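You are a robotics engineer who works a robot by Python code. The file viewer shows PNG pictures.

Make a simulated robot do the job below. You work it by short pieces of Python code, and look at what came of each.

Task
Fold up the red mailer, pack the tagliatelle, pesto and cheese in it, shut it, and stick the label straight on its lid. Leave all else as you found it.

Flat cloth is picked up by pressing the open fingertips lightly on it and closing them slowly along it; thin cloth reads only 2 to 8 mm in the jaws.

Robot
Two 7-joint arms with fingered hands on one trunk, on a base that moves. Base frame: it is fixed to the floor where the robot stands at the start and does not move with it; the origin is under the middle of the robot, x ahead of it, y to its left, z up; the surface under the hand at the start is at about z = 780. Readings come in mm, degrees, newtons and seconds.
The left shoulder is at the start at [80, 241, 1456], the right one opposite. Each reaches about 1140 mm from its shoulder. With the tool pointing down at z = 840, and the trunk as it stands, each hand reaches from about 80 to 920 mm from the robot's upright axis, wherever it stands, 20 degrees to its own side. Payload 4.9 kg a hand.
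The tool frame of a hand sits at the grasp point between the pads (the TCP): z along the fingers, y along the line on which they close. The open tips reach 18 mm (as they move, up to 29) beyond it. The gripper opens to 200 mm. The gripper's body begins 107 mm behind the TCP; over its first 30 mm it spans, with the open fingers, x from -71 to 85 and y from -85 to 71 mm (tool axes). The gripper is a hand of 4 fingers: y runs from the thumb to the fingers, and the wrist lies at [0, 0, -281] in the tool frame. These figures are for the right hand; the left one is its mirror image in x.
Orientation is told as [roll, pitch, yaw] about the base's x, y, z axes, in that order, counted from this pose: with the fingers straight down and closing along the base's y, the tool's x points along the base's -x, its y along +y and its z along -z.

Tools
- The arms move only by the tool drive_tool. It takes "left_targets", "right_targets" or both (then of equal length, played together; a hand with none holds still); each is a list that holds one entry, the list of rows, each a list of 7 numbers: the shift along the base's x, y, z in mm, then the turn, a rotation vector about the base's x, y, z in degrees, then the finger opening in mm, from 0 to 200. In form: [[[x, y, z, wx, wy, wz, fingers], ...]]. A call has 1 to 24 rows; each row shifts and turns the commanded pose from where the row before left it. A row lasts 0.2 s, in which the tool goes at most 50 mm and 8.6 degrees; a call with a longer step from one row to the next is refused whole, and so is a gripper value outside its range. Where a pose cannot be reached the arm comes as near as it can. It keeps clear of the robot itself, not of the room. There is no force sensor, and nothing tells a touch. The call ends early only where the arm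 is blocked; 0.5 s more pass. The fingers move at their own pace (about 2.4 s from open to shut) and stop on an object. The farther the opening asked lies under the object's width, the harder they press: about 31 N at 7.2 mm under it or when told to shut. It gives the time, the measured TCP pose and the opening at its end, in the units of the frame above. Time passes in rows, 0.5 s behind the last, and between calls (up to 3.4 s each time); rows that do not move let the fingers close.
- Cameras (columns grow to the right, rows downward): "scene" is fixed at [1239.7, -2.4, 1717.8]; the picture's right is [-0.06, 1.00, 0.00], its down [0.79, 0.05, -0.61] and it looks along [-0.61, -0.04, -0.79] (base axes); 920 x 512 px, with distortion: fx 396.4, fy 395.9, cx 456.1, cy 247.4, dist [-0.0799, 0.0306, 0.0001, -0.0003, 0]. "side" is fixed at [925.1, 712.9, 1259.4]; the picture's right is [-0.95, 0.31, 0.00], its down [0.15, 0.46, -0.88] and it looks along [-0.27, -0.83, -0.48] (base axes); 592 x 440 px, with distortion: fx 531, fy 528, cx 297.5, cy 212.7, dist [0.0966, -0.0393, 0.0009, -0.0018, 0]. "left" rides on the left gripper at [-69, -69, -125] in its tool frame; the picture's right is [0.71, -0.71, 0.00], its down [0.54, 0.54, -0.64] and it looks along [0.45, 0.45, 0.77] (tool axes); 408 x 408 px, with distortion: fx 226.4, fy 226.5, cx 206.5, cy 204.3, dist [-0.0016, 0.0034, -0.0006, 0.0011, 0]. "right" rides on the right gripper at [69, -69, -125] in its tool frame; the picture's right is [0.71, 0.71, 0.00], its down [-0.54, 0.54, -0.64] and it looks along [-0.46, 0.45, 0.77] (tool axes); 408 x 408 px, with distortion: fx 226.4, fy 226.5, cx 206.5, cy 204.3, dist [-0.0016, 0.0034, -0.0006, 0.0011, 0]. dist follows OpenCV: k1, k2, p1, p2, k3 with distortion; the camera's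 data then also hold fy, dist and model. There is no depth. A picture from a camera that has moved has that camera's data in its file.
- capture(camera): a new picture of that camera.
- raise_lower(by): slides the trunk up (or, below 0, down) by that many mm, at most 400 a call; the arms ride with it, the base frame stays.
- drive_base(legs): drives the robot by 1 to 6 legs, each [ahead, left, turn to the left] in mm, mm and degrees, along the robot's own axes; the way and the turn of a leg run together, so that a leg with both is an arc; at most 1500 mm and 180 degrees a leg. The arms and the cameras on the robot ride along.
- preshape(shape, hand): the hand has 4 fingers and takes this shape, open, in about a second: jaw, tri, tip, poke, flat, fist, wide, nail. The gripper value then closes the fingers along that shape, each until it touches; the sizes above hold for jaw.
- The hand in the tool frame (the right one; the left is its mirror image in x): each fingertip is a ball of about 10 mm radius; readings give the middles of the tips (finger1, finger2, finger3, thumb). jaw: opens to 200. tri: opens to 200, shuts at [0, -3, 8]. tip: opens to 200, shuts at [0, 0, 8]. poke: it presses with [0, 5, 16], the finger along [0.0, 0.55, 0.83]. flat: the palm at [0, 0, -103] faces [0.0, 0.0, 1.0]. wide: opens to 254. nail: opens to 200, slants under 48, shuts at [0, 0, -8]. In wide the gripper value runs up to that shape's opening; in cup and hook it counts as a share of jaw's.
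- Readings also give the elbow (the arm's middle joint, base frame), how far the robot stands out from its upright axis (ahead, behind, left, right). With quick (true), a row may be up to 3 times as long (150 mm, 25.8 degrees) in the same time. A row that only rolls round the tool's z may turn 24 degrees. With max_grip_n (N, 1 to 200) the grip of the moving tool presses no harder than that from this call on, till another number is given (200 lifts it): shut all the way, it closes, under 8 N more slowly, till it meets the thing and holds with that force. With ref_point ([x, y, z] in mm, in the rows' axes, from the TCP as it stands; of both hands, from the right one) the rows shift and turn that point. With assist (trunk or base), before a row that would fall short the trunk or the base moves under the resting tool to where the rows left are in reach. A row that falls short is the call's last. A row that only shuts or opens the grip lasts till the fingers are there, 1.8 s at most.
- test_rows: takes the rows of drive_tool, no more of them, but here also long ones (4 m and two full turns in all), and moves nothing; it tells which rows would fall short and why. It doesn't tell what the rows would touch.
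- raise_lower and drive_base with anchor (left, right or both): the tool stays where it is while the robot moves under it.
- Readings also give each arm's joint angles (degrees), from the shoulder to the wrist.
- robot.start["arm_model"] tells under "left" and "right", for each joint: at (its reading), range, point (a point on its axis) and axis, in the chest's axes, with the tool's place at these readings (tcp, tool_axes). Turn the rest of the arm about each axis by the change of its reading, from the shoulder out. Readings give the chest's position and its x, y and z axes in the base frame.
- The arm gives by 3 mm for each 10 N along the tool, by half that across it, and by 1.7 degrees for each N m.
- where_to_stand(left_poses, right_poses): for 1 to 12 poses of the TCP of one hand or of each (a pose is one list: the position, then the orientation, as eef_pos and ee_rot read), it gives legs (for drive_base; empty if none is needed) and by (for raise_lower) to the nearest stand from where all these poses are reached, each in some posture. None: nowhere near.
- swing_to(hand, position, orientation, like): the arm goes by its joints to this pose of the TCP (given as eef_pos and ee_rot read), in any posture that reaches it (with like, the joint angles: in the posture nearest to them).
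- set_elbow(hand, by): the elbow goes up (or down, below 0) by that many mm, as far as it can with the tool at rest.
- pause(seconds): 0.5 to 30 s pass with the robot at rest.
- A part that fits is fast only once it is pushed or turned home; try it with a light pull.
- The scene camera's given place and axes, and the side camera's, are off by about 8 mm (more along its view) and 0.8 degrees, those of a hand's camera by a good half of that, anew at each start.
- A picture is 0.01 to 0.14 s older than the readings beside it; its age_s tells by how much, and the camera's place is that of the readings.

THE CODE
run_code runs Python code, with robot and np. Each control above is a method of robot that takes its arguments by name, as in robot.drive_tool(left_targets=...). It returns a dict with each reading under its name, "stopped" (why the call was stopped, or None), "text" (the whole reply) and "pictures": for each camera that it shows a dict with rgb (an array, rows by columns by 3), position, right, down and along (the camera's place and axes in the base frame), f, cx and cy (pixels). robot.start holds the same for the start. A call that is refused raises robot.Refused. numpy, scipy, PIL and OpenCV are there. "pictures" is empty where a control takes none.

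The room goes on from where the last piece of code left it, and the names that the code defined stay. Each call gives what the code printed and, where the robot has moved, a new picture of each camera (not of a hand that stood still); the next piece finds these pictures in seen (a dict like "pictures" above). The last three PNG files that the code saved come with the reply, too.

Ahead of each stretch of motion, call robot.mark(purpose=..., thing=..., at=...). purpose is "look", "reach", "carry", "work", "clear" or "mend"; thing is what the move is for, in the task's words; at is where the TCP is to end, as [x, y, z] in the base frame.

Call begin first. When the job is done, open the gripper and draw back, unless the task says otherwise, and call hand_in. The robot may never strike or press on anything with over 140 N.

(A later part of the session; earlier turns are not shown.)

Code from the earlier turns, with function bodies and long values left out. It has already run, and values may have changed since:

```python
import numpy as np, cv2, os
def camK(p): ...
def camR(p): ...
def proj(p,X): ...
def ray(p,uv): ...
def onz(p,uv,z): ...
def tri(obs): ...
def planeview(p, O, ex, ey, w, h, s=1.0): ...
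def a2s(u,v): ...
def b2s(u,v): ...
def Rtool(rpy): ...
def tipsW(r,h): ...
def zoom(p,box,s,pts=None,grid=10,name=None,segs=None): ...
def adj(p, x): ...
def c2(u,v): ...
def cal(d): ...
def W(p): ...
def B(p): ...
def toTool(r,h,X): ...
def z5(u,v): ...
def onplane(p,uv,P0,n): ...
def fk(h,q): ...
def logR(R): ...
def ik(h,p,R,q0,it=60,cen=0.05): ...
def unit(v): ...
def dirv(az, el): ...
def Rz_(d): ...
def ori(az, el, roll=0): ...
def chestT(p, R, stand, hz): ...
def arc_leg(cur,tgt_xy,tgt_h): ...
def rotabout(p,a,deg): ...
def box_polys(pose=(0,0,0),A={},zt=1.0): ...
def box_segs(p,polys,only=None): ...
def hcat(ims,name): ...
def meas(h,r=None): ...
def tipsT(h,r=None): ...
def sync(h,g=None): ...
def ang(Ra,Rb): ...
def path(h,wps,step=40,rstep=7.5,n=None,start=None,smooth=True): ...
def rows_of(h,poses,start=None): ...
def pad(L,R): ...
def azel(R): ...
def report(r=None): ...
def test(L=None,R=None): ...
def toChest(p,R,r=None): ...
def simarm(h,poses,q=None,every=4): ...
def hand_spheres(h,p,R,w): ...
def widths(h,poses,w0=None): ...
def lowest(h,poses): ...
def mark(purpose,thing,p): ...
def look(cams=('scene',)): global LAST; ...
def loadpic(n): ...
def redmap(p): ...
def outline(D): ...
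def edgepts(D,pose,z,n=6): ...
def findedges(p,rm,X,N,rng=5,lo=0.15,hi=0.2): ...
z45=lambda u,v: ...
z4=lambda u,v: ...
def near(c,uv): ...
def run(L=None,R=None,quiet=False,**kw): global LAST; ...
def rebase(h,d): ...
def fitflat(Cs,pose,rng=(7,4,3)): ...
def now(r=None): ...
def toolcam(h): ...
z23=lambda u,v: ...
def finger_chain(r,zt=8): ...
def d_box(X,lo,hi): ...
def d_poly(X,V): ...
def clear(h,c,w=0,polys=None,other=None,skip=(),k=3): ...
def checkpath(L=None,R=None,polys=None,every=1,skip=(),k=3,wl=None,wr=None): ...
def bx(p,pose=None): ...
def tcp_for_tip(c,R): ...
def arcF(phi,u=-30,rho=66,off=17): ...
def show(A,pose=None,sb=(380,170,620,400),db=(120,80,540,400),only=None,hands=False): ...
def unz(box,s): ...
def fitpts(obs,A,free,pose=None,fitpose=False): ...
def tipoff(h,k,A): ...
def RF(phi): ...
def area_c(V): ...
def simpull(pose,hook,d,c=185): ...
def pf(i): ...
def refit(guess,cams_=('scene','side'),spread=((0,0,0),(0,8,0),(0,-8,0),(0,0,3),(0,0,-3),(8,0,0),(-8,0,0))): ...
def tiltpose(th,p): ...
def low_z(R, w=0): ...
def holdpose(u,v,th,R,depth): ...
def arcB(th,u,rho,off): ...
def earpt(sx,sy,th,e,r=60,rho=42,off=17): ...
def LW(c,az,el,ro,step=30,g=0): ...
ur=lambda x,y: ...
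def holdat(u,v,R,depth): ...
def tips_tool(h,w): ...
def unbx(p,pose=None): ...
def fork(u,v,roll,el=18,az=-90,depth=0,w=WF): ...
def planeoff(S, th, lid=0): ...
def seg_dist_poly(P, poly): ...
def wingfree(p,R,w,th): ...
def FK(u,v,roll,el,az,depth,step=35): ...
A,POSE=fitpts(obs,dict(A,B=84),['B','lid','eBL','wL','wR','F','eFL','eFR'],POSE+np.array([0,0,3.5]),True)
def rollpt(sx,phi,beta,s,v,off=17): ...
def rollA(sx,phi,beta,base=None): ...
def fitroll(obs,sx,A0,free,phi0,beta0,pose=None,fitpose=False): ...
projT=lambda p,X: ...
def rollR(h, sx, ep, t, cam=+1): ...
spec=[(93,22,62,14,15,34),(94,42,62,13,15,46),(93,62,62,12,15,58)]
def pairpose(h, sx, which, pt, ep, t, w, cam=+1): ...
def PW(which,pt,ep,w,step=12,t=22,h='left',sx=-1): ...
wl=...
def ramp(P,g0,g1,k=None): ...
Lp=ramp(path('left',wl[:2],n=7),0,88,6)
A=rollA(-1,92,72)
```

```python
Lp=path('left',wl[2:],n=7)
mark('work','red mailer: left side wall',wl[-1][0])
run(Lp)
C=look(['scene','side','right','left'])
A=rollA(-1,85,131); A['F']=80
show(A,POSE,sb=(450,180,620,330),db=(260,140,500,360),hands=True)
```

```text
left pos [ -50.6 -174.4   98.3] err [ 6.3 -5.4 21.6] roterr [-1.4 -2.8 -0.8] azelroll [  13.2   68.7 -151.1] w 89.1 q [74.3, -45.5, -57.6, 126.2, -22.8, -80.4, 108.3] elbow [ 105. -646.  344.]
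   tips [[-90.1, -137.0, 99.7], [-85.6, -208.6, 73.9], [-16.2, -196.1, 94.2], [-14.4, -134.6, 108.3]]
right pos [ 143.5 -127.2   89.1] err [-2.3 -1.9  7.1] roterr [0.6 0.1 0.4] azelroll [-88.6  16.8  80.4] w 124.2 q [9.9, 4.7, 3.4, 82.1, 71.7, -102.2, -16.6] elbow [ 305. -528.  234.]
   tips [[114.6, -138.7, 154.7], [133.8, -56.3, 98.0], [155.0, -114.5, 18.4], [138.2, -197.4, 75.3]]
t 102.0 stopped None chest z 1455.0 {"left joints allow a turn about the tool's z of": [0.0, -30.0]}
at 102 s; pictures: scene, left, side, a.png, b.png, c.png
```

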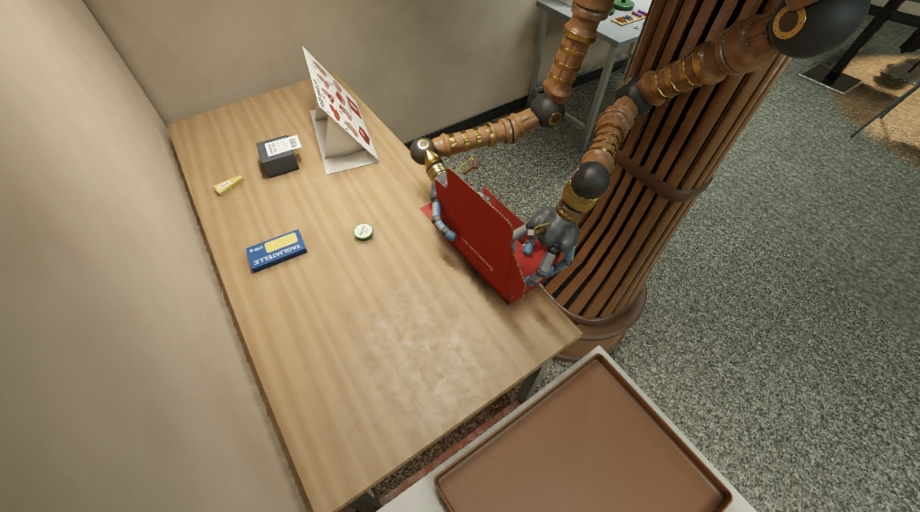

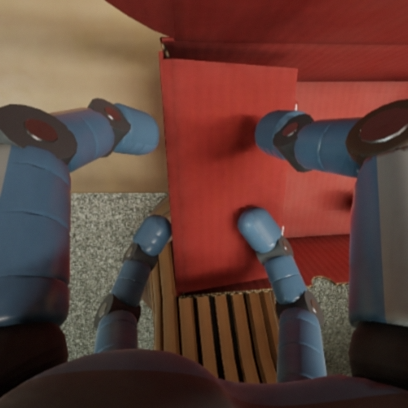

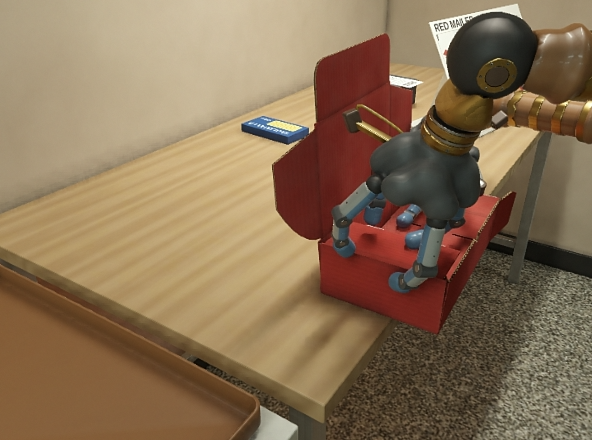

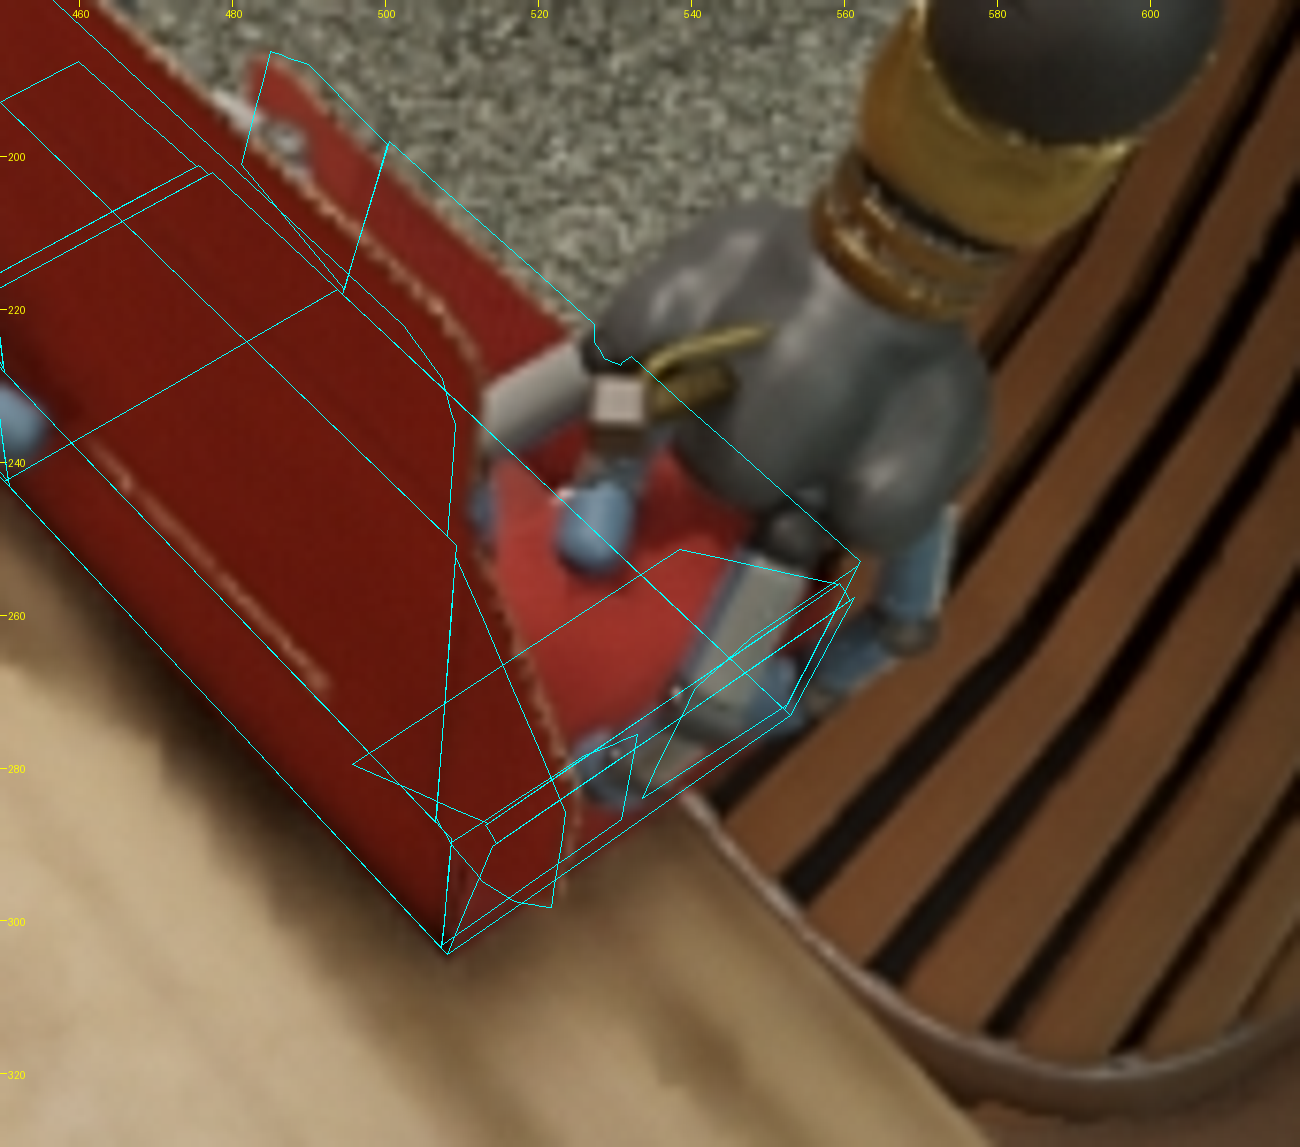

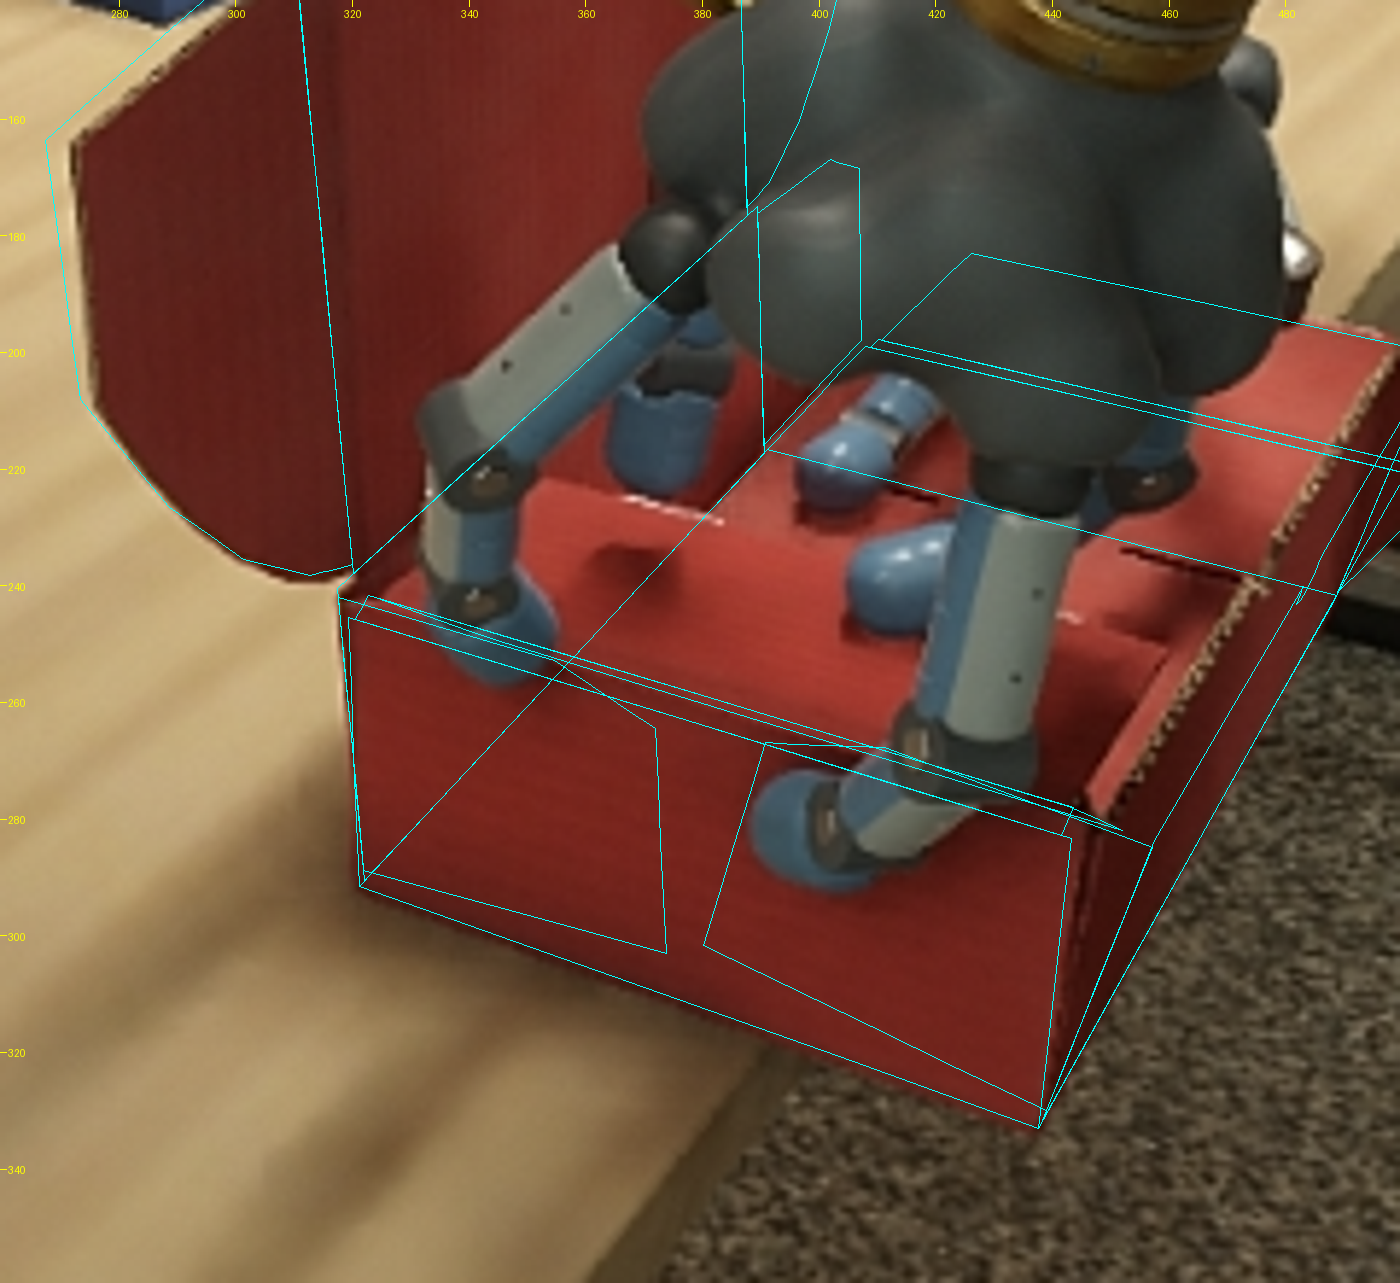

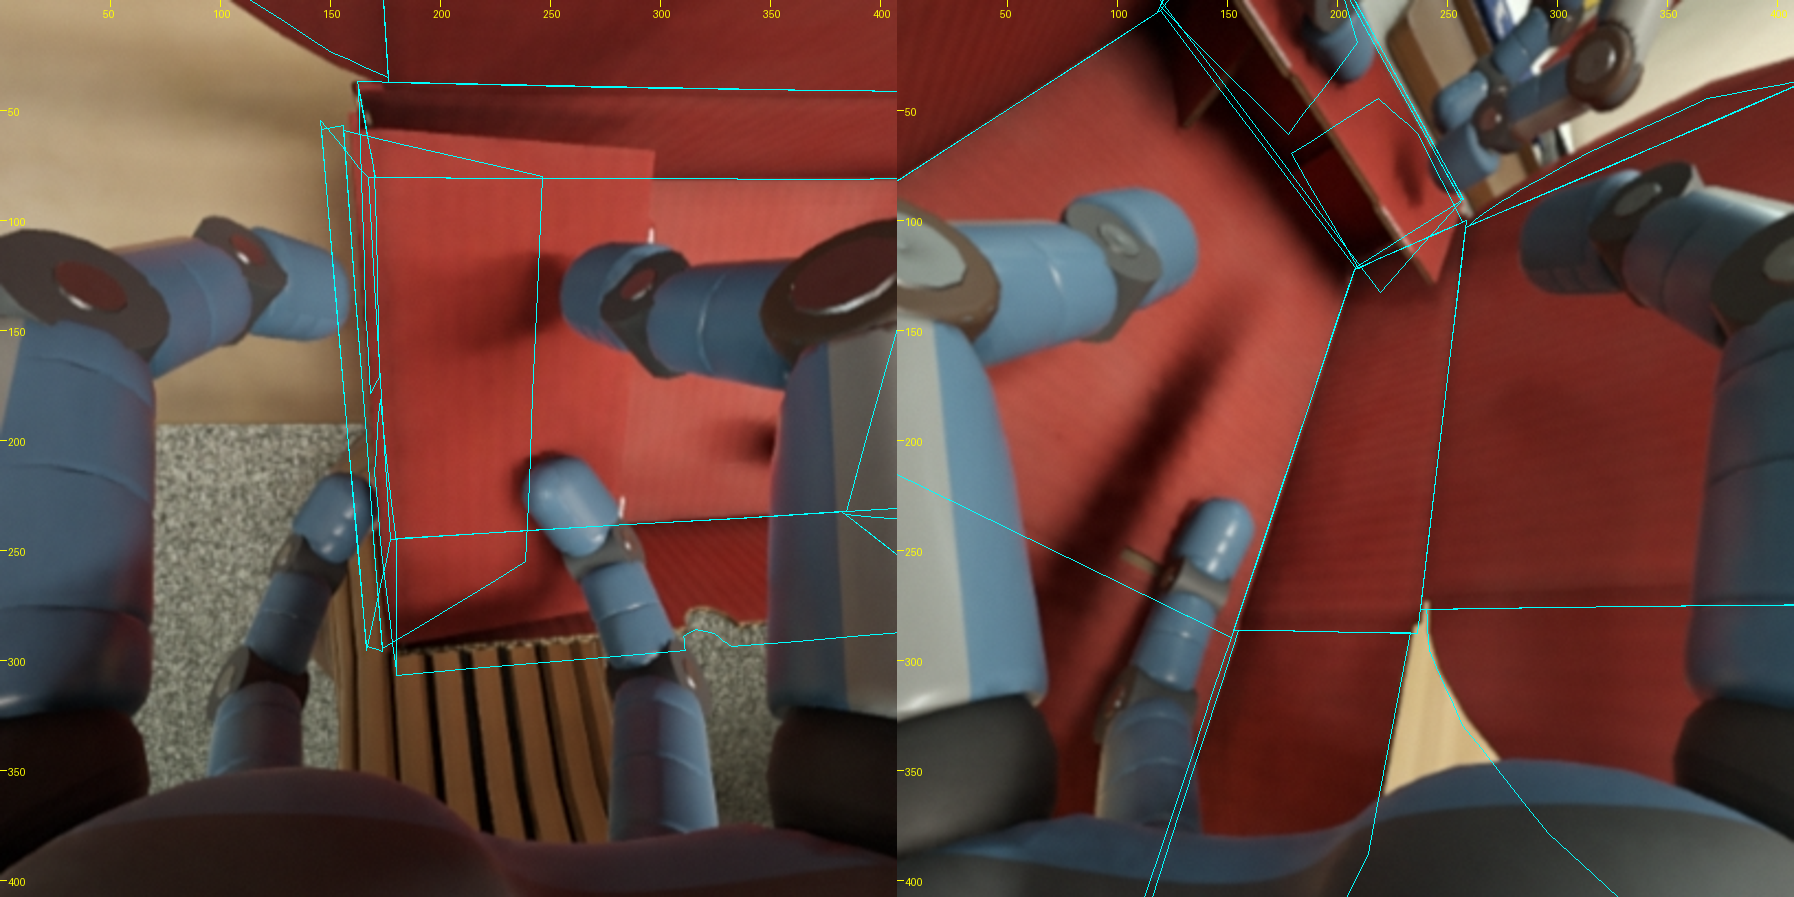

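```python
ub=unz((260,140,500,360),1400/240); uc=unz((0,0,408,408),2.2); ur=lambda x,y: uc(x-897,y)
import cv2
def bright(p,g=0.55):
    q=dict(p); q['rgb']=(255*(p['rgb']/255.)**g).astype(np.uint8); return q
zoom(bright(C['right']),(100,0,280,150),7,name='a.png',grid=10)
obs=[('left','iL',(-303.5,80.5),uc(655,150)),('left','iL',(-303.5,-80.5),uc(590,610)),('right','iL',(-303.5,80.5),ur(1433,281)),('side','iL',(-303.5,-80.5),ub(1168,650)),
('side','F',(-129,-169),ub(1108,812)),('left','F',(0,-159),uc(705,607)),('right','eFL',(-211.9,-89.5),ur(1183,126)),('side','L',(-215.5,-86),ub(1083,812)),('side','L',(-215.5,86),ub(368,605))]
A,_=fitroll(obs,-1,dict(A,eFL=120,F=86),['F','eFL'],90,100)
pl=box_polys(POSE,A)[0]; print(unbx(pl['eFL']),unbx(pl['iL']))
```

```text
phi,beta [90.2 97.2] {'F': np.float64(87.7), 'eFL': np.float64(146.1)} [  54.3 -171.5    2.5] [-2.6  1.   5.1  0.3  0.5  2.3  0.6 -0.4 -1.   1.3 -2.   2.3 -0.7  8.6  0.   1.2 -0.7 -0.6]
[[-129.   -86.1    4. ]
 [ -60.2  -39.9    6.3]
 [ -60.2  -42.4   67.8]
 [ -80.9  -56.8   79.2]
 [-129.   -89.2   81.9]] [[-126.4  -83.    89.1]
 [ -46.1  -80.5   78.7]
 [ -46.1   80.5   78.7]
 [-126.4   83.    89.1]]
at 102 s; pictures: a.png
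```

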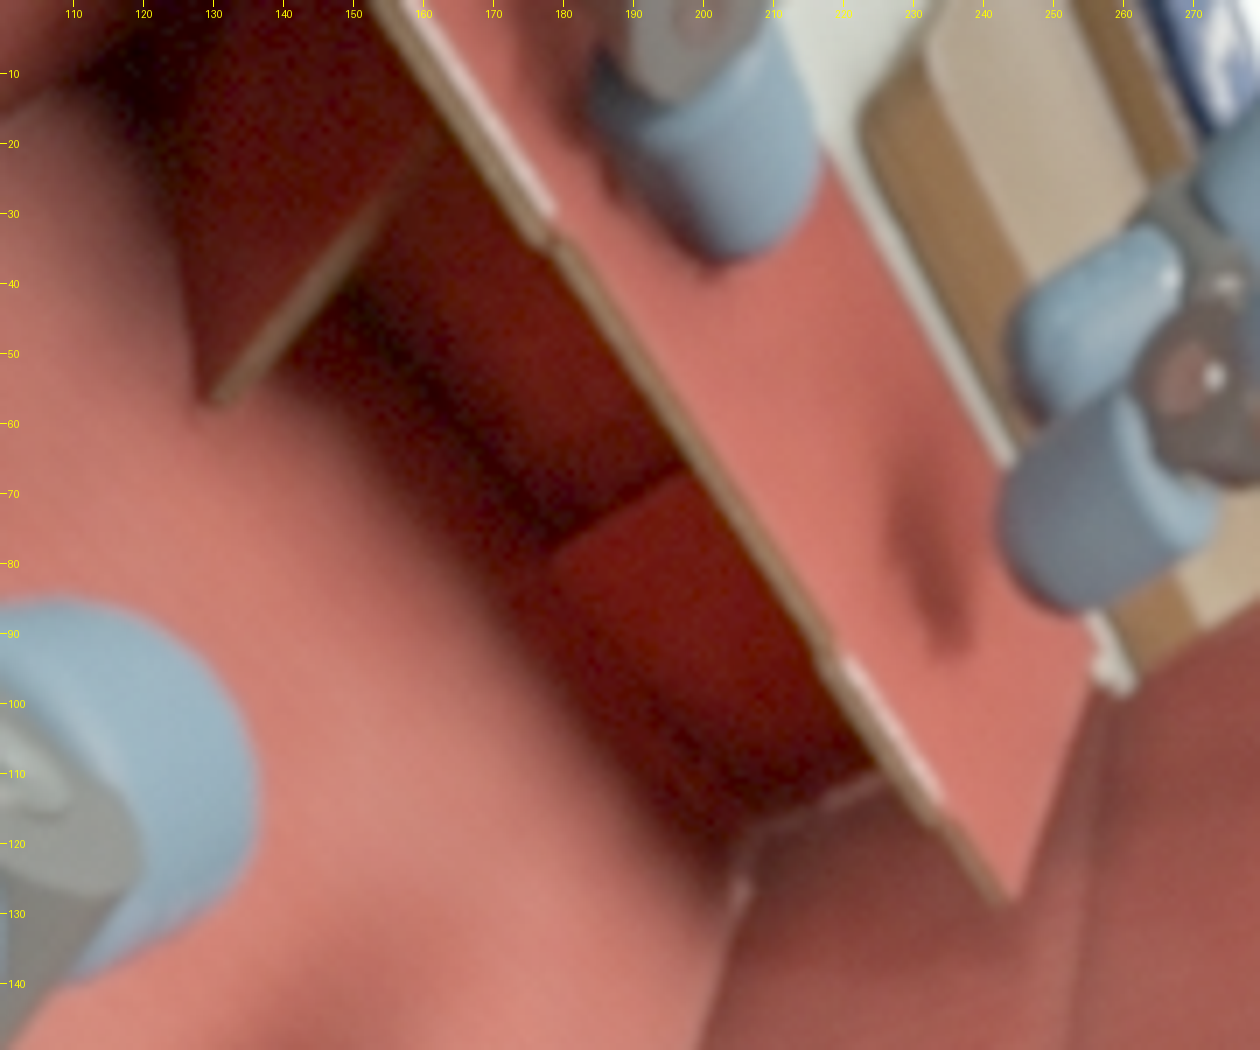

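```python
w2=[PW(-1,bx([-151,-25,78]),80,88),PW(-1,bx([-153,-25,90]),77,88),PW(1,rollpt(-1,92,72,53,-24,11.5),77,88)]
Lp=path('left',w2,n=5)
mark('mend','red mailer: front left ear',w2[-1][0])
run(Lp)
C=look(['scene','side','right','left'])
A=rollA(-1,92,72); A['F']=73; A['eFL']=100
show(A,POSE,sb=(450,180,620,330),db=(260,140,540,360),hands=True)
```

```text
left pos [ -64.  -166.   129.4] err [1.  2.4 1.2] roterr [ 0.1  0.4 -0.2] azelroll [  26.    64.7 -165.8] w 88.8 q [78.0, -44.5, -57.6, 130.6, -14.9, -87.7, 106.0] elbow [ 101. -625.  339.]
   tips [[-103.9, -129.1, 127.3], [-95.3, -199.7, 100.0], [-24.5, -196.3, 117.2], [-29.8, -126.2, 144.9]]
right pos [ 144.9 -125.1   88.7] err [-0.9  0.2  6.7] roterr [ 0. -0.  0.] azelroll [-88.3  17.   81. ] w 123.4 q [10.0, 4.4, 3.5, 82.9, 71.5, -102.2, -15.9] elbow [ 305. -530.  230.]
   tips [[115.8, -135.8, 154.3], [135.7, -54.0, 96.9], [157.1, -114.3, 19.0], [139.2, -195.3, 75.5]]
t 104.3 stopped None chest z 1455.0 {"left joints allow a turn about the tool's z of": [320.0, -30.0]}
at 104 s; pictures: scene, left, side, a.png, b.png, c.png
```

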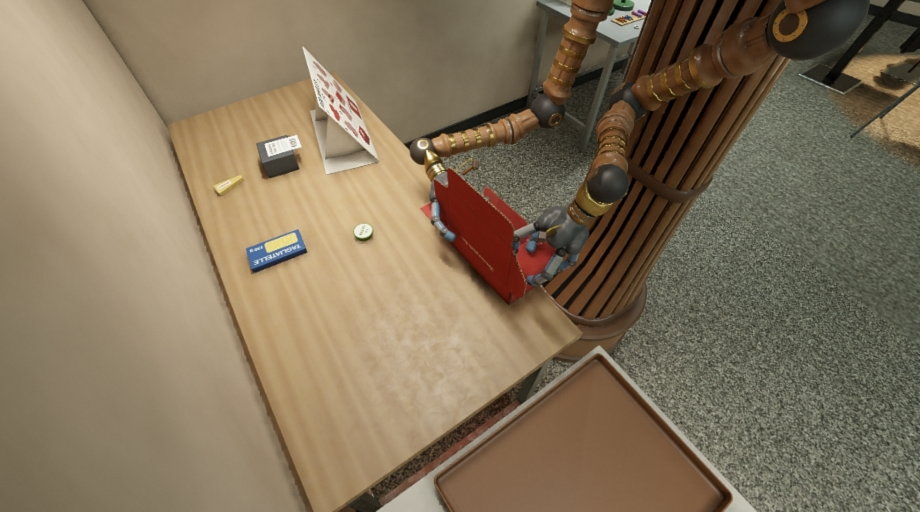

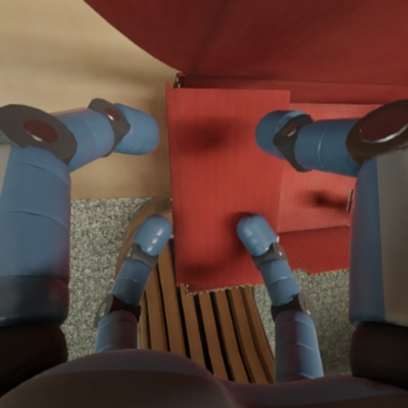

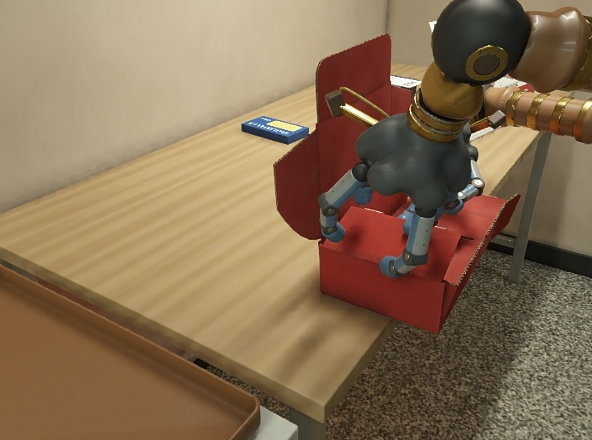

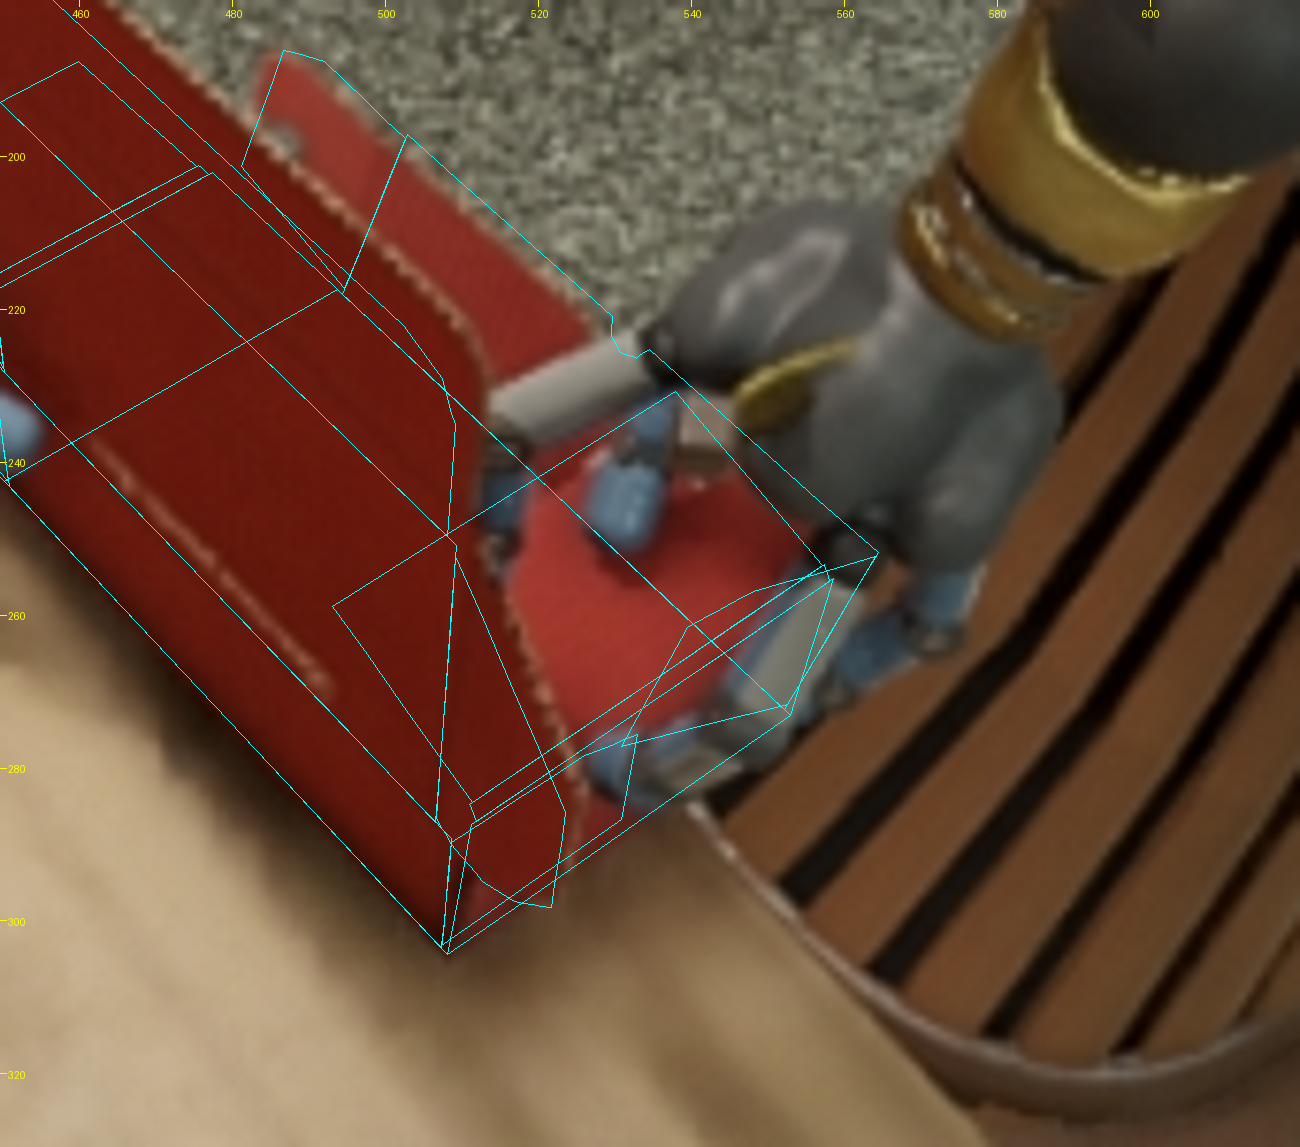

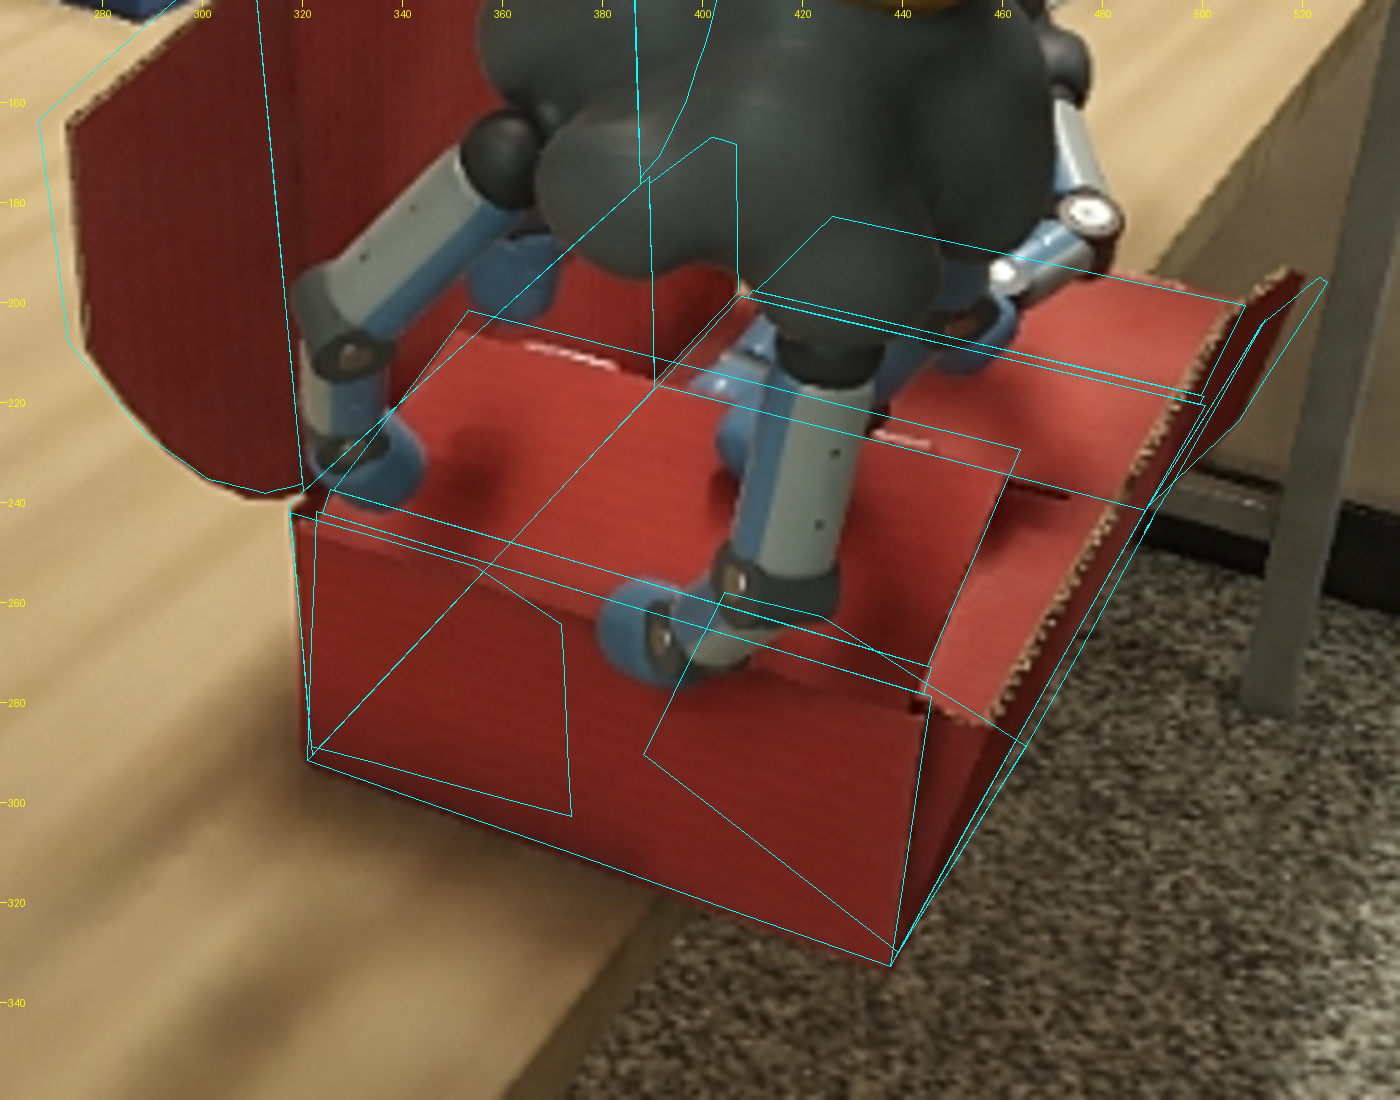

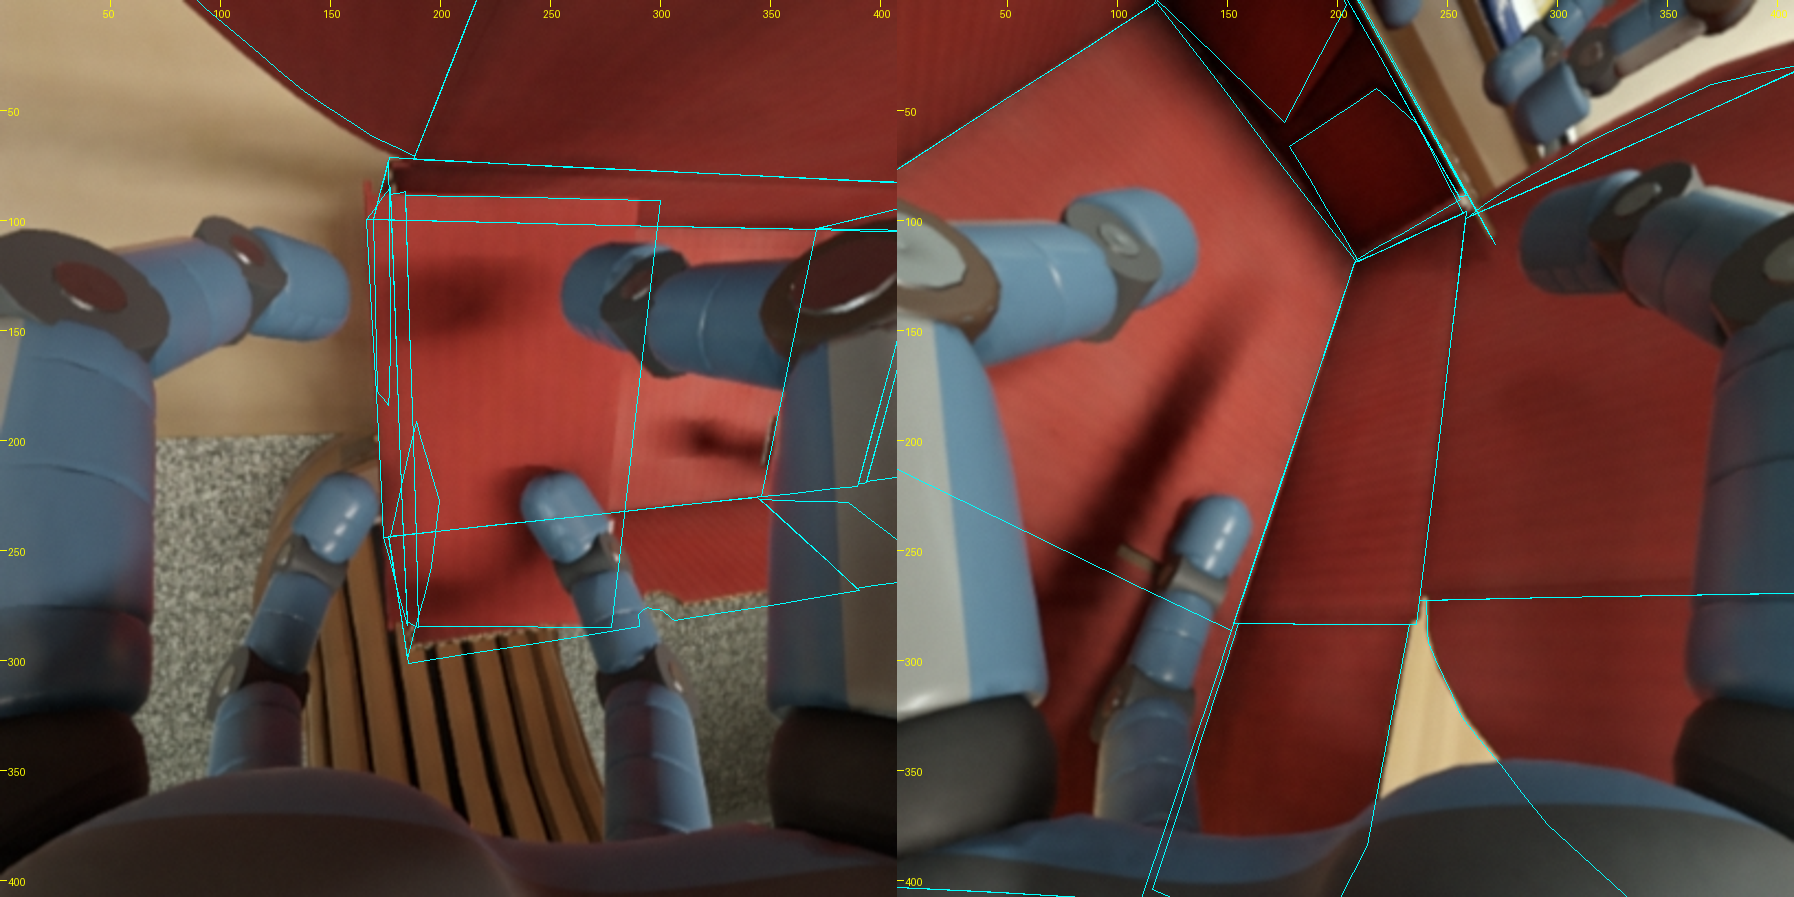

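```python
ub=unz((260,140,540,360),5)
zoom(bright(C['right'],0.45),(100,0,280,150),6,name='a.png',grid=10)
obs=[('left','iL',(-303.5,80.5),uc(637,200)),('side','iL',(-303.5,80.5),ub(457,328)),('side','F',(-129,-169),ub(992,722)),('side','eFR',(211.9,-151),ub(1303,275)),('left','F',(0,-159),uc(657,590)),('right','eFL',(-211.9,-89.5),ur(1278,128)),('side','L',(-215.5,-86),ub(925,715)),('side','L',(-215.5,86),ub(305,525)),('side','wL',(-196,305),ub(68,125))]
A,_=fitroll(obs,-1,dict(A,eFL=100,F=79),['F','eFL','B','eFR'],90,72)
```

```text
phi,beta [86.9 78.7] {'F': np.float64(80.3), 'eFL': np.float64(90.7), 'B': np.float64(86.3), 'eFR': np.float64(-8.3)} [  54.3 -171.5    2.5] [-0.1  0.3  0.2 -0.3 -0.7 -0.5  0.4 -1.3 -2.4  2.5  2.8  0.9 -0.6 -0.5 -0.3 -0.2  0.  -0.7]
at 104 s; pictures: a.png
```

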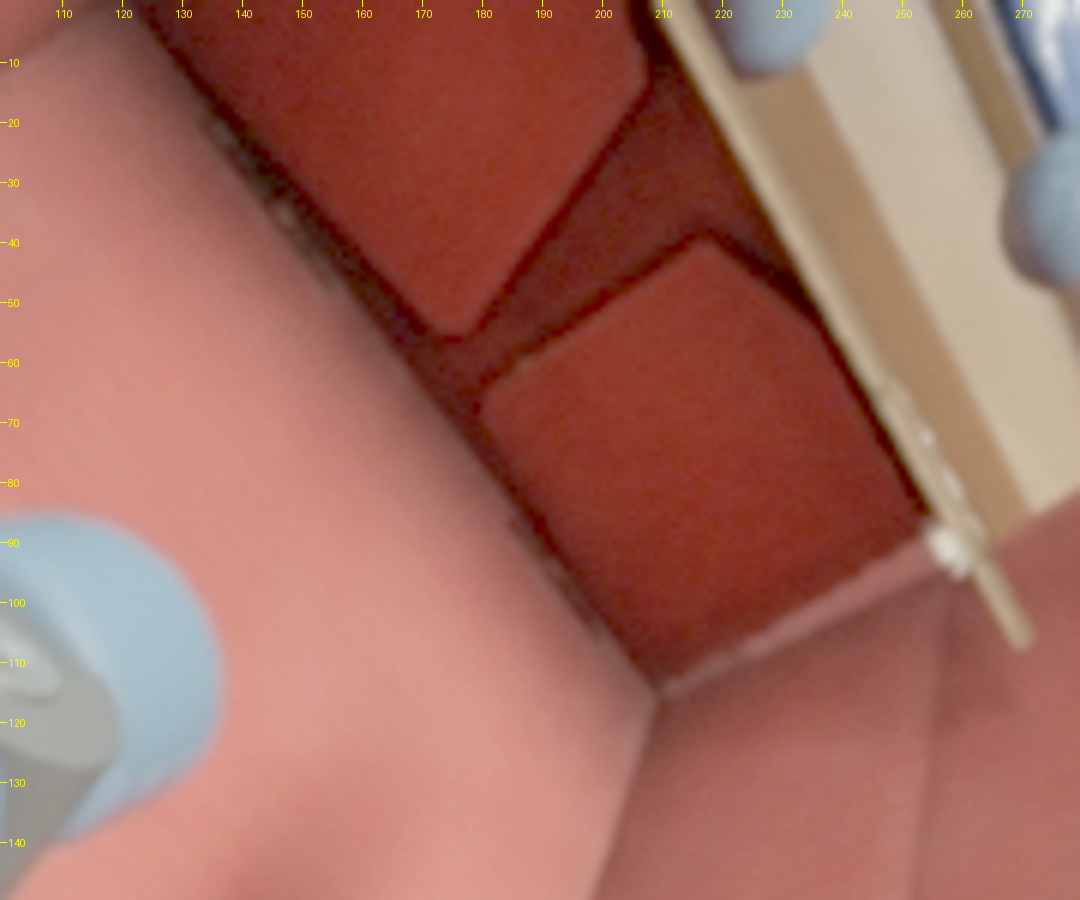

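```python
w3=[PW(-1,bx([-153,-25,84]),77,88),PW(-1,bx([-150,-25,66]),80,88)]
Lp=path('left',w3,n=4)
mark('work','red mailer: left side wall',wl[-1][0])
run(Lp)
C=look(['scene','side','right','left'])
zoom(bright(C['right'],0.45),(100,0,280,150),5,name='a.png',grid=10)
```

```text
left pos [ -60.3 -167.5   93.6] err [ 1.8  1.7 -0.4] roterr [-0.1  0.   0. ] azelroll [  20.7   66.  -160.2] w 89.3 q [75.7, -44.8, -55.1, 126.8, -16.3, -81.6, 106.4] elbow [  98. -638.  340.]
   tips [[-100.4, -130.8, 93.2], [-92.8, -201.5, 65.8], [-17.5, -197.8, 79.0], [-25.5, -127.5, 107.3]]
right pos [ 144.9 -125.2   88.6] err [-0.9  0.2  6.6] roterr [-0.  -0.   0.1] azelroll [-88.4  17.   81. ] w 123.5 q [10.0, 4.4, 3.5, 82.9, 71.5, -102.2, -15.8] elbow [ 305. -530.  230.]
   tips [[115.8, -135.8, 154.2], [135.5, -54.0, 96.7], [157.1, -114.4, 18.9], [139.2, -195.4, 75.5]]
t 105.7 stopped None chest z 1455.0 {"left joints allow a turn about the tool's z of": [20.0, -30.0]}
at 106 s; pictures: scene, left, side, a.png
```

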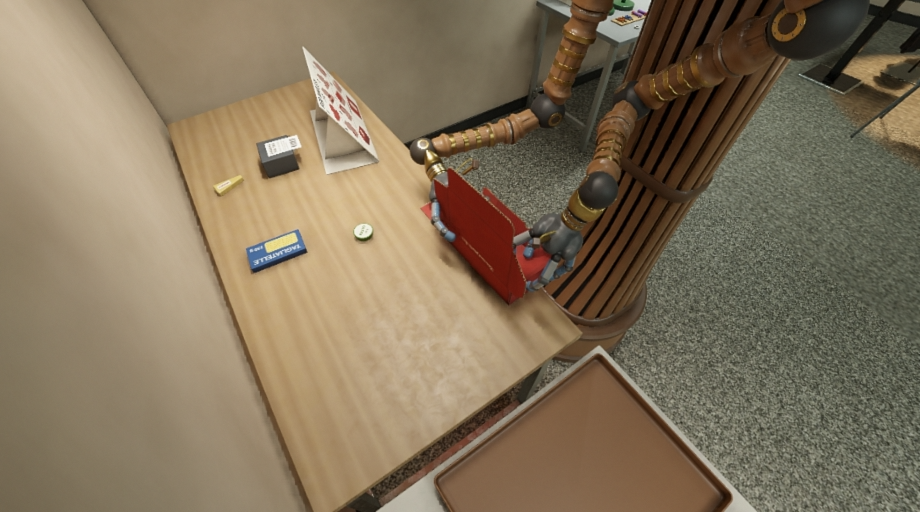

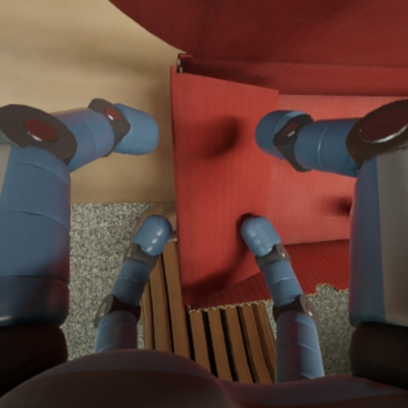

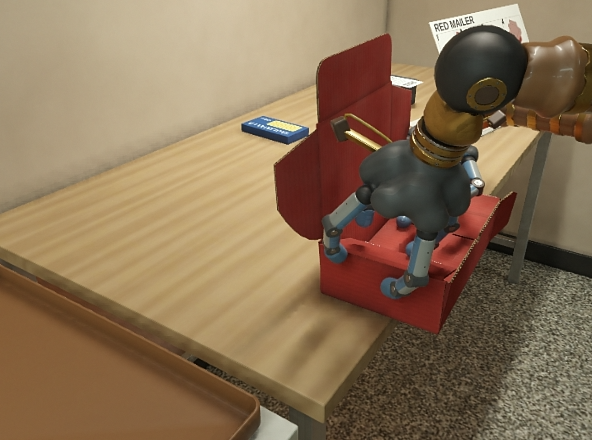

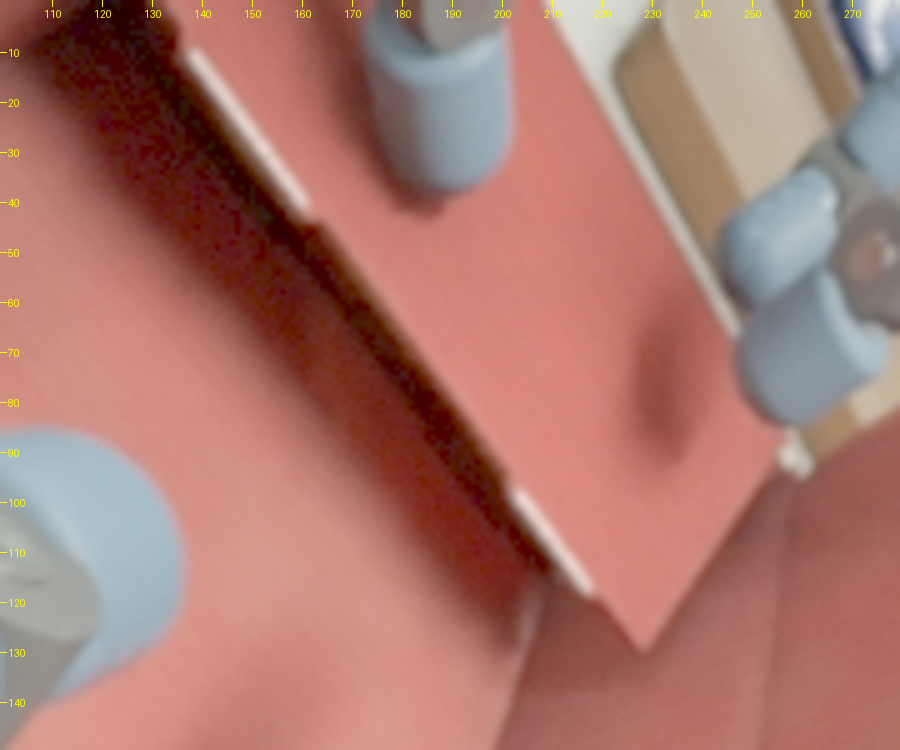

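```python
Lp=list(path('left',[PW(-1,bx([-148,-25,54]),86,88)],n=2))
N=12
for i in range(1,N+1):
    f=i/N; w=88+(22-88)*f
    vf=8-(w/2+10)/2**.5*np.cos(np.radians(22))
    p,R=pairpose('left',-1,-1,bx([-148+4.5*f,vf+2*(1-f),54-13*f]),86+4*f,22,w)
    Lp.append((p,R,max(0,w-6-10*f)))
Lp+= [(p,R,0)]*3
print(unbx(p),len(Lp)); print(clear('left',(p,R),22,box_polys(POSE,dict(rollA(-1,90,180),F=88,B=87))[0],k=7))
mark('work','red mailer: left side wall',p)
run(Lp)
C=look(['scene','side','right','left'])
A=dict(rollA(-1,90,180),F=88,B=87,eFL=90,eBL=90)
show(A,POSE,sb=(450,180,620,330),db=(260,140,540,360),hands=True)
```

```text
[-128.7    5.    54. ] 17
[('iL', -1), ('L', 0), ('eBL', 0), ('eFL', 2), ('bL', 11), ('lid', 21), ('wL', 21)]
left pos [ -73.1 -170.9   52.6] err [ 1.3  1.3 -1.4] roterr [-0.   0.2 -0.5] azelroll [  -2.6   68.  -134.5] w 37.3 q [71.8, -44.6, -53.7, 121.5, -25.2, -71.0, 109.0] elbow [  95. -658.  340.]
   tips [[-85.7, -164.0, 56.5], [-84.6, -179.2, 49.7], [-61.2, -176.8, 52.3], [-63.7, -160.4, 53.7]]
right pos [ 145.1 -125.    88.7] err [-0.7  0.3  6.7] roterr [ 0.  -0.2  0.1] azelroll [-88.4  17.2  80.9] w 123.4 q [10.0, 4.4, 3.5, 83.0, 71.4, -102.2, -15.8] elbow [ 305. -530.  230.]
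   tips [[115.8, -135.7, 154.2], [135.7, -53.9, 96.9], [157.4, -114.0, 17.8], [139.5, -195.2, 75.5]]
t 109.7 stopped None chest z 1454.9 {"left joints allow a turn about the tool's z of": [0.0, -40.0]}
at 110 s; pictures: scene, left, side, a.png, b.png, c.png
```

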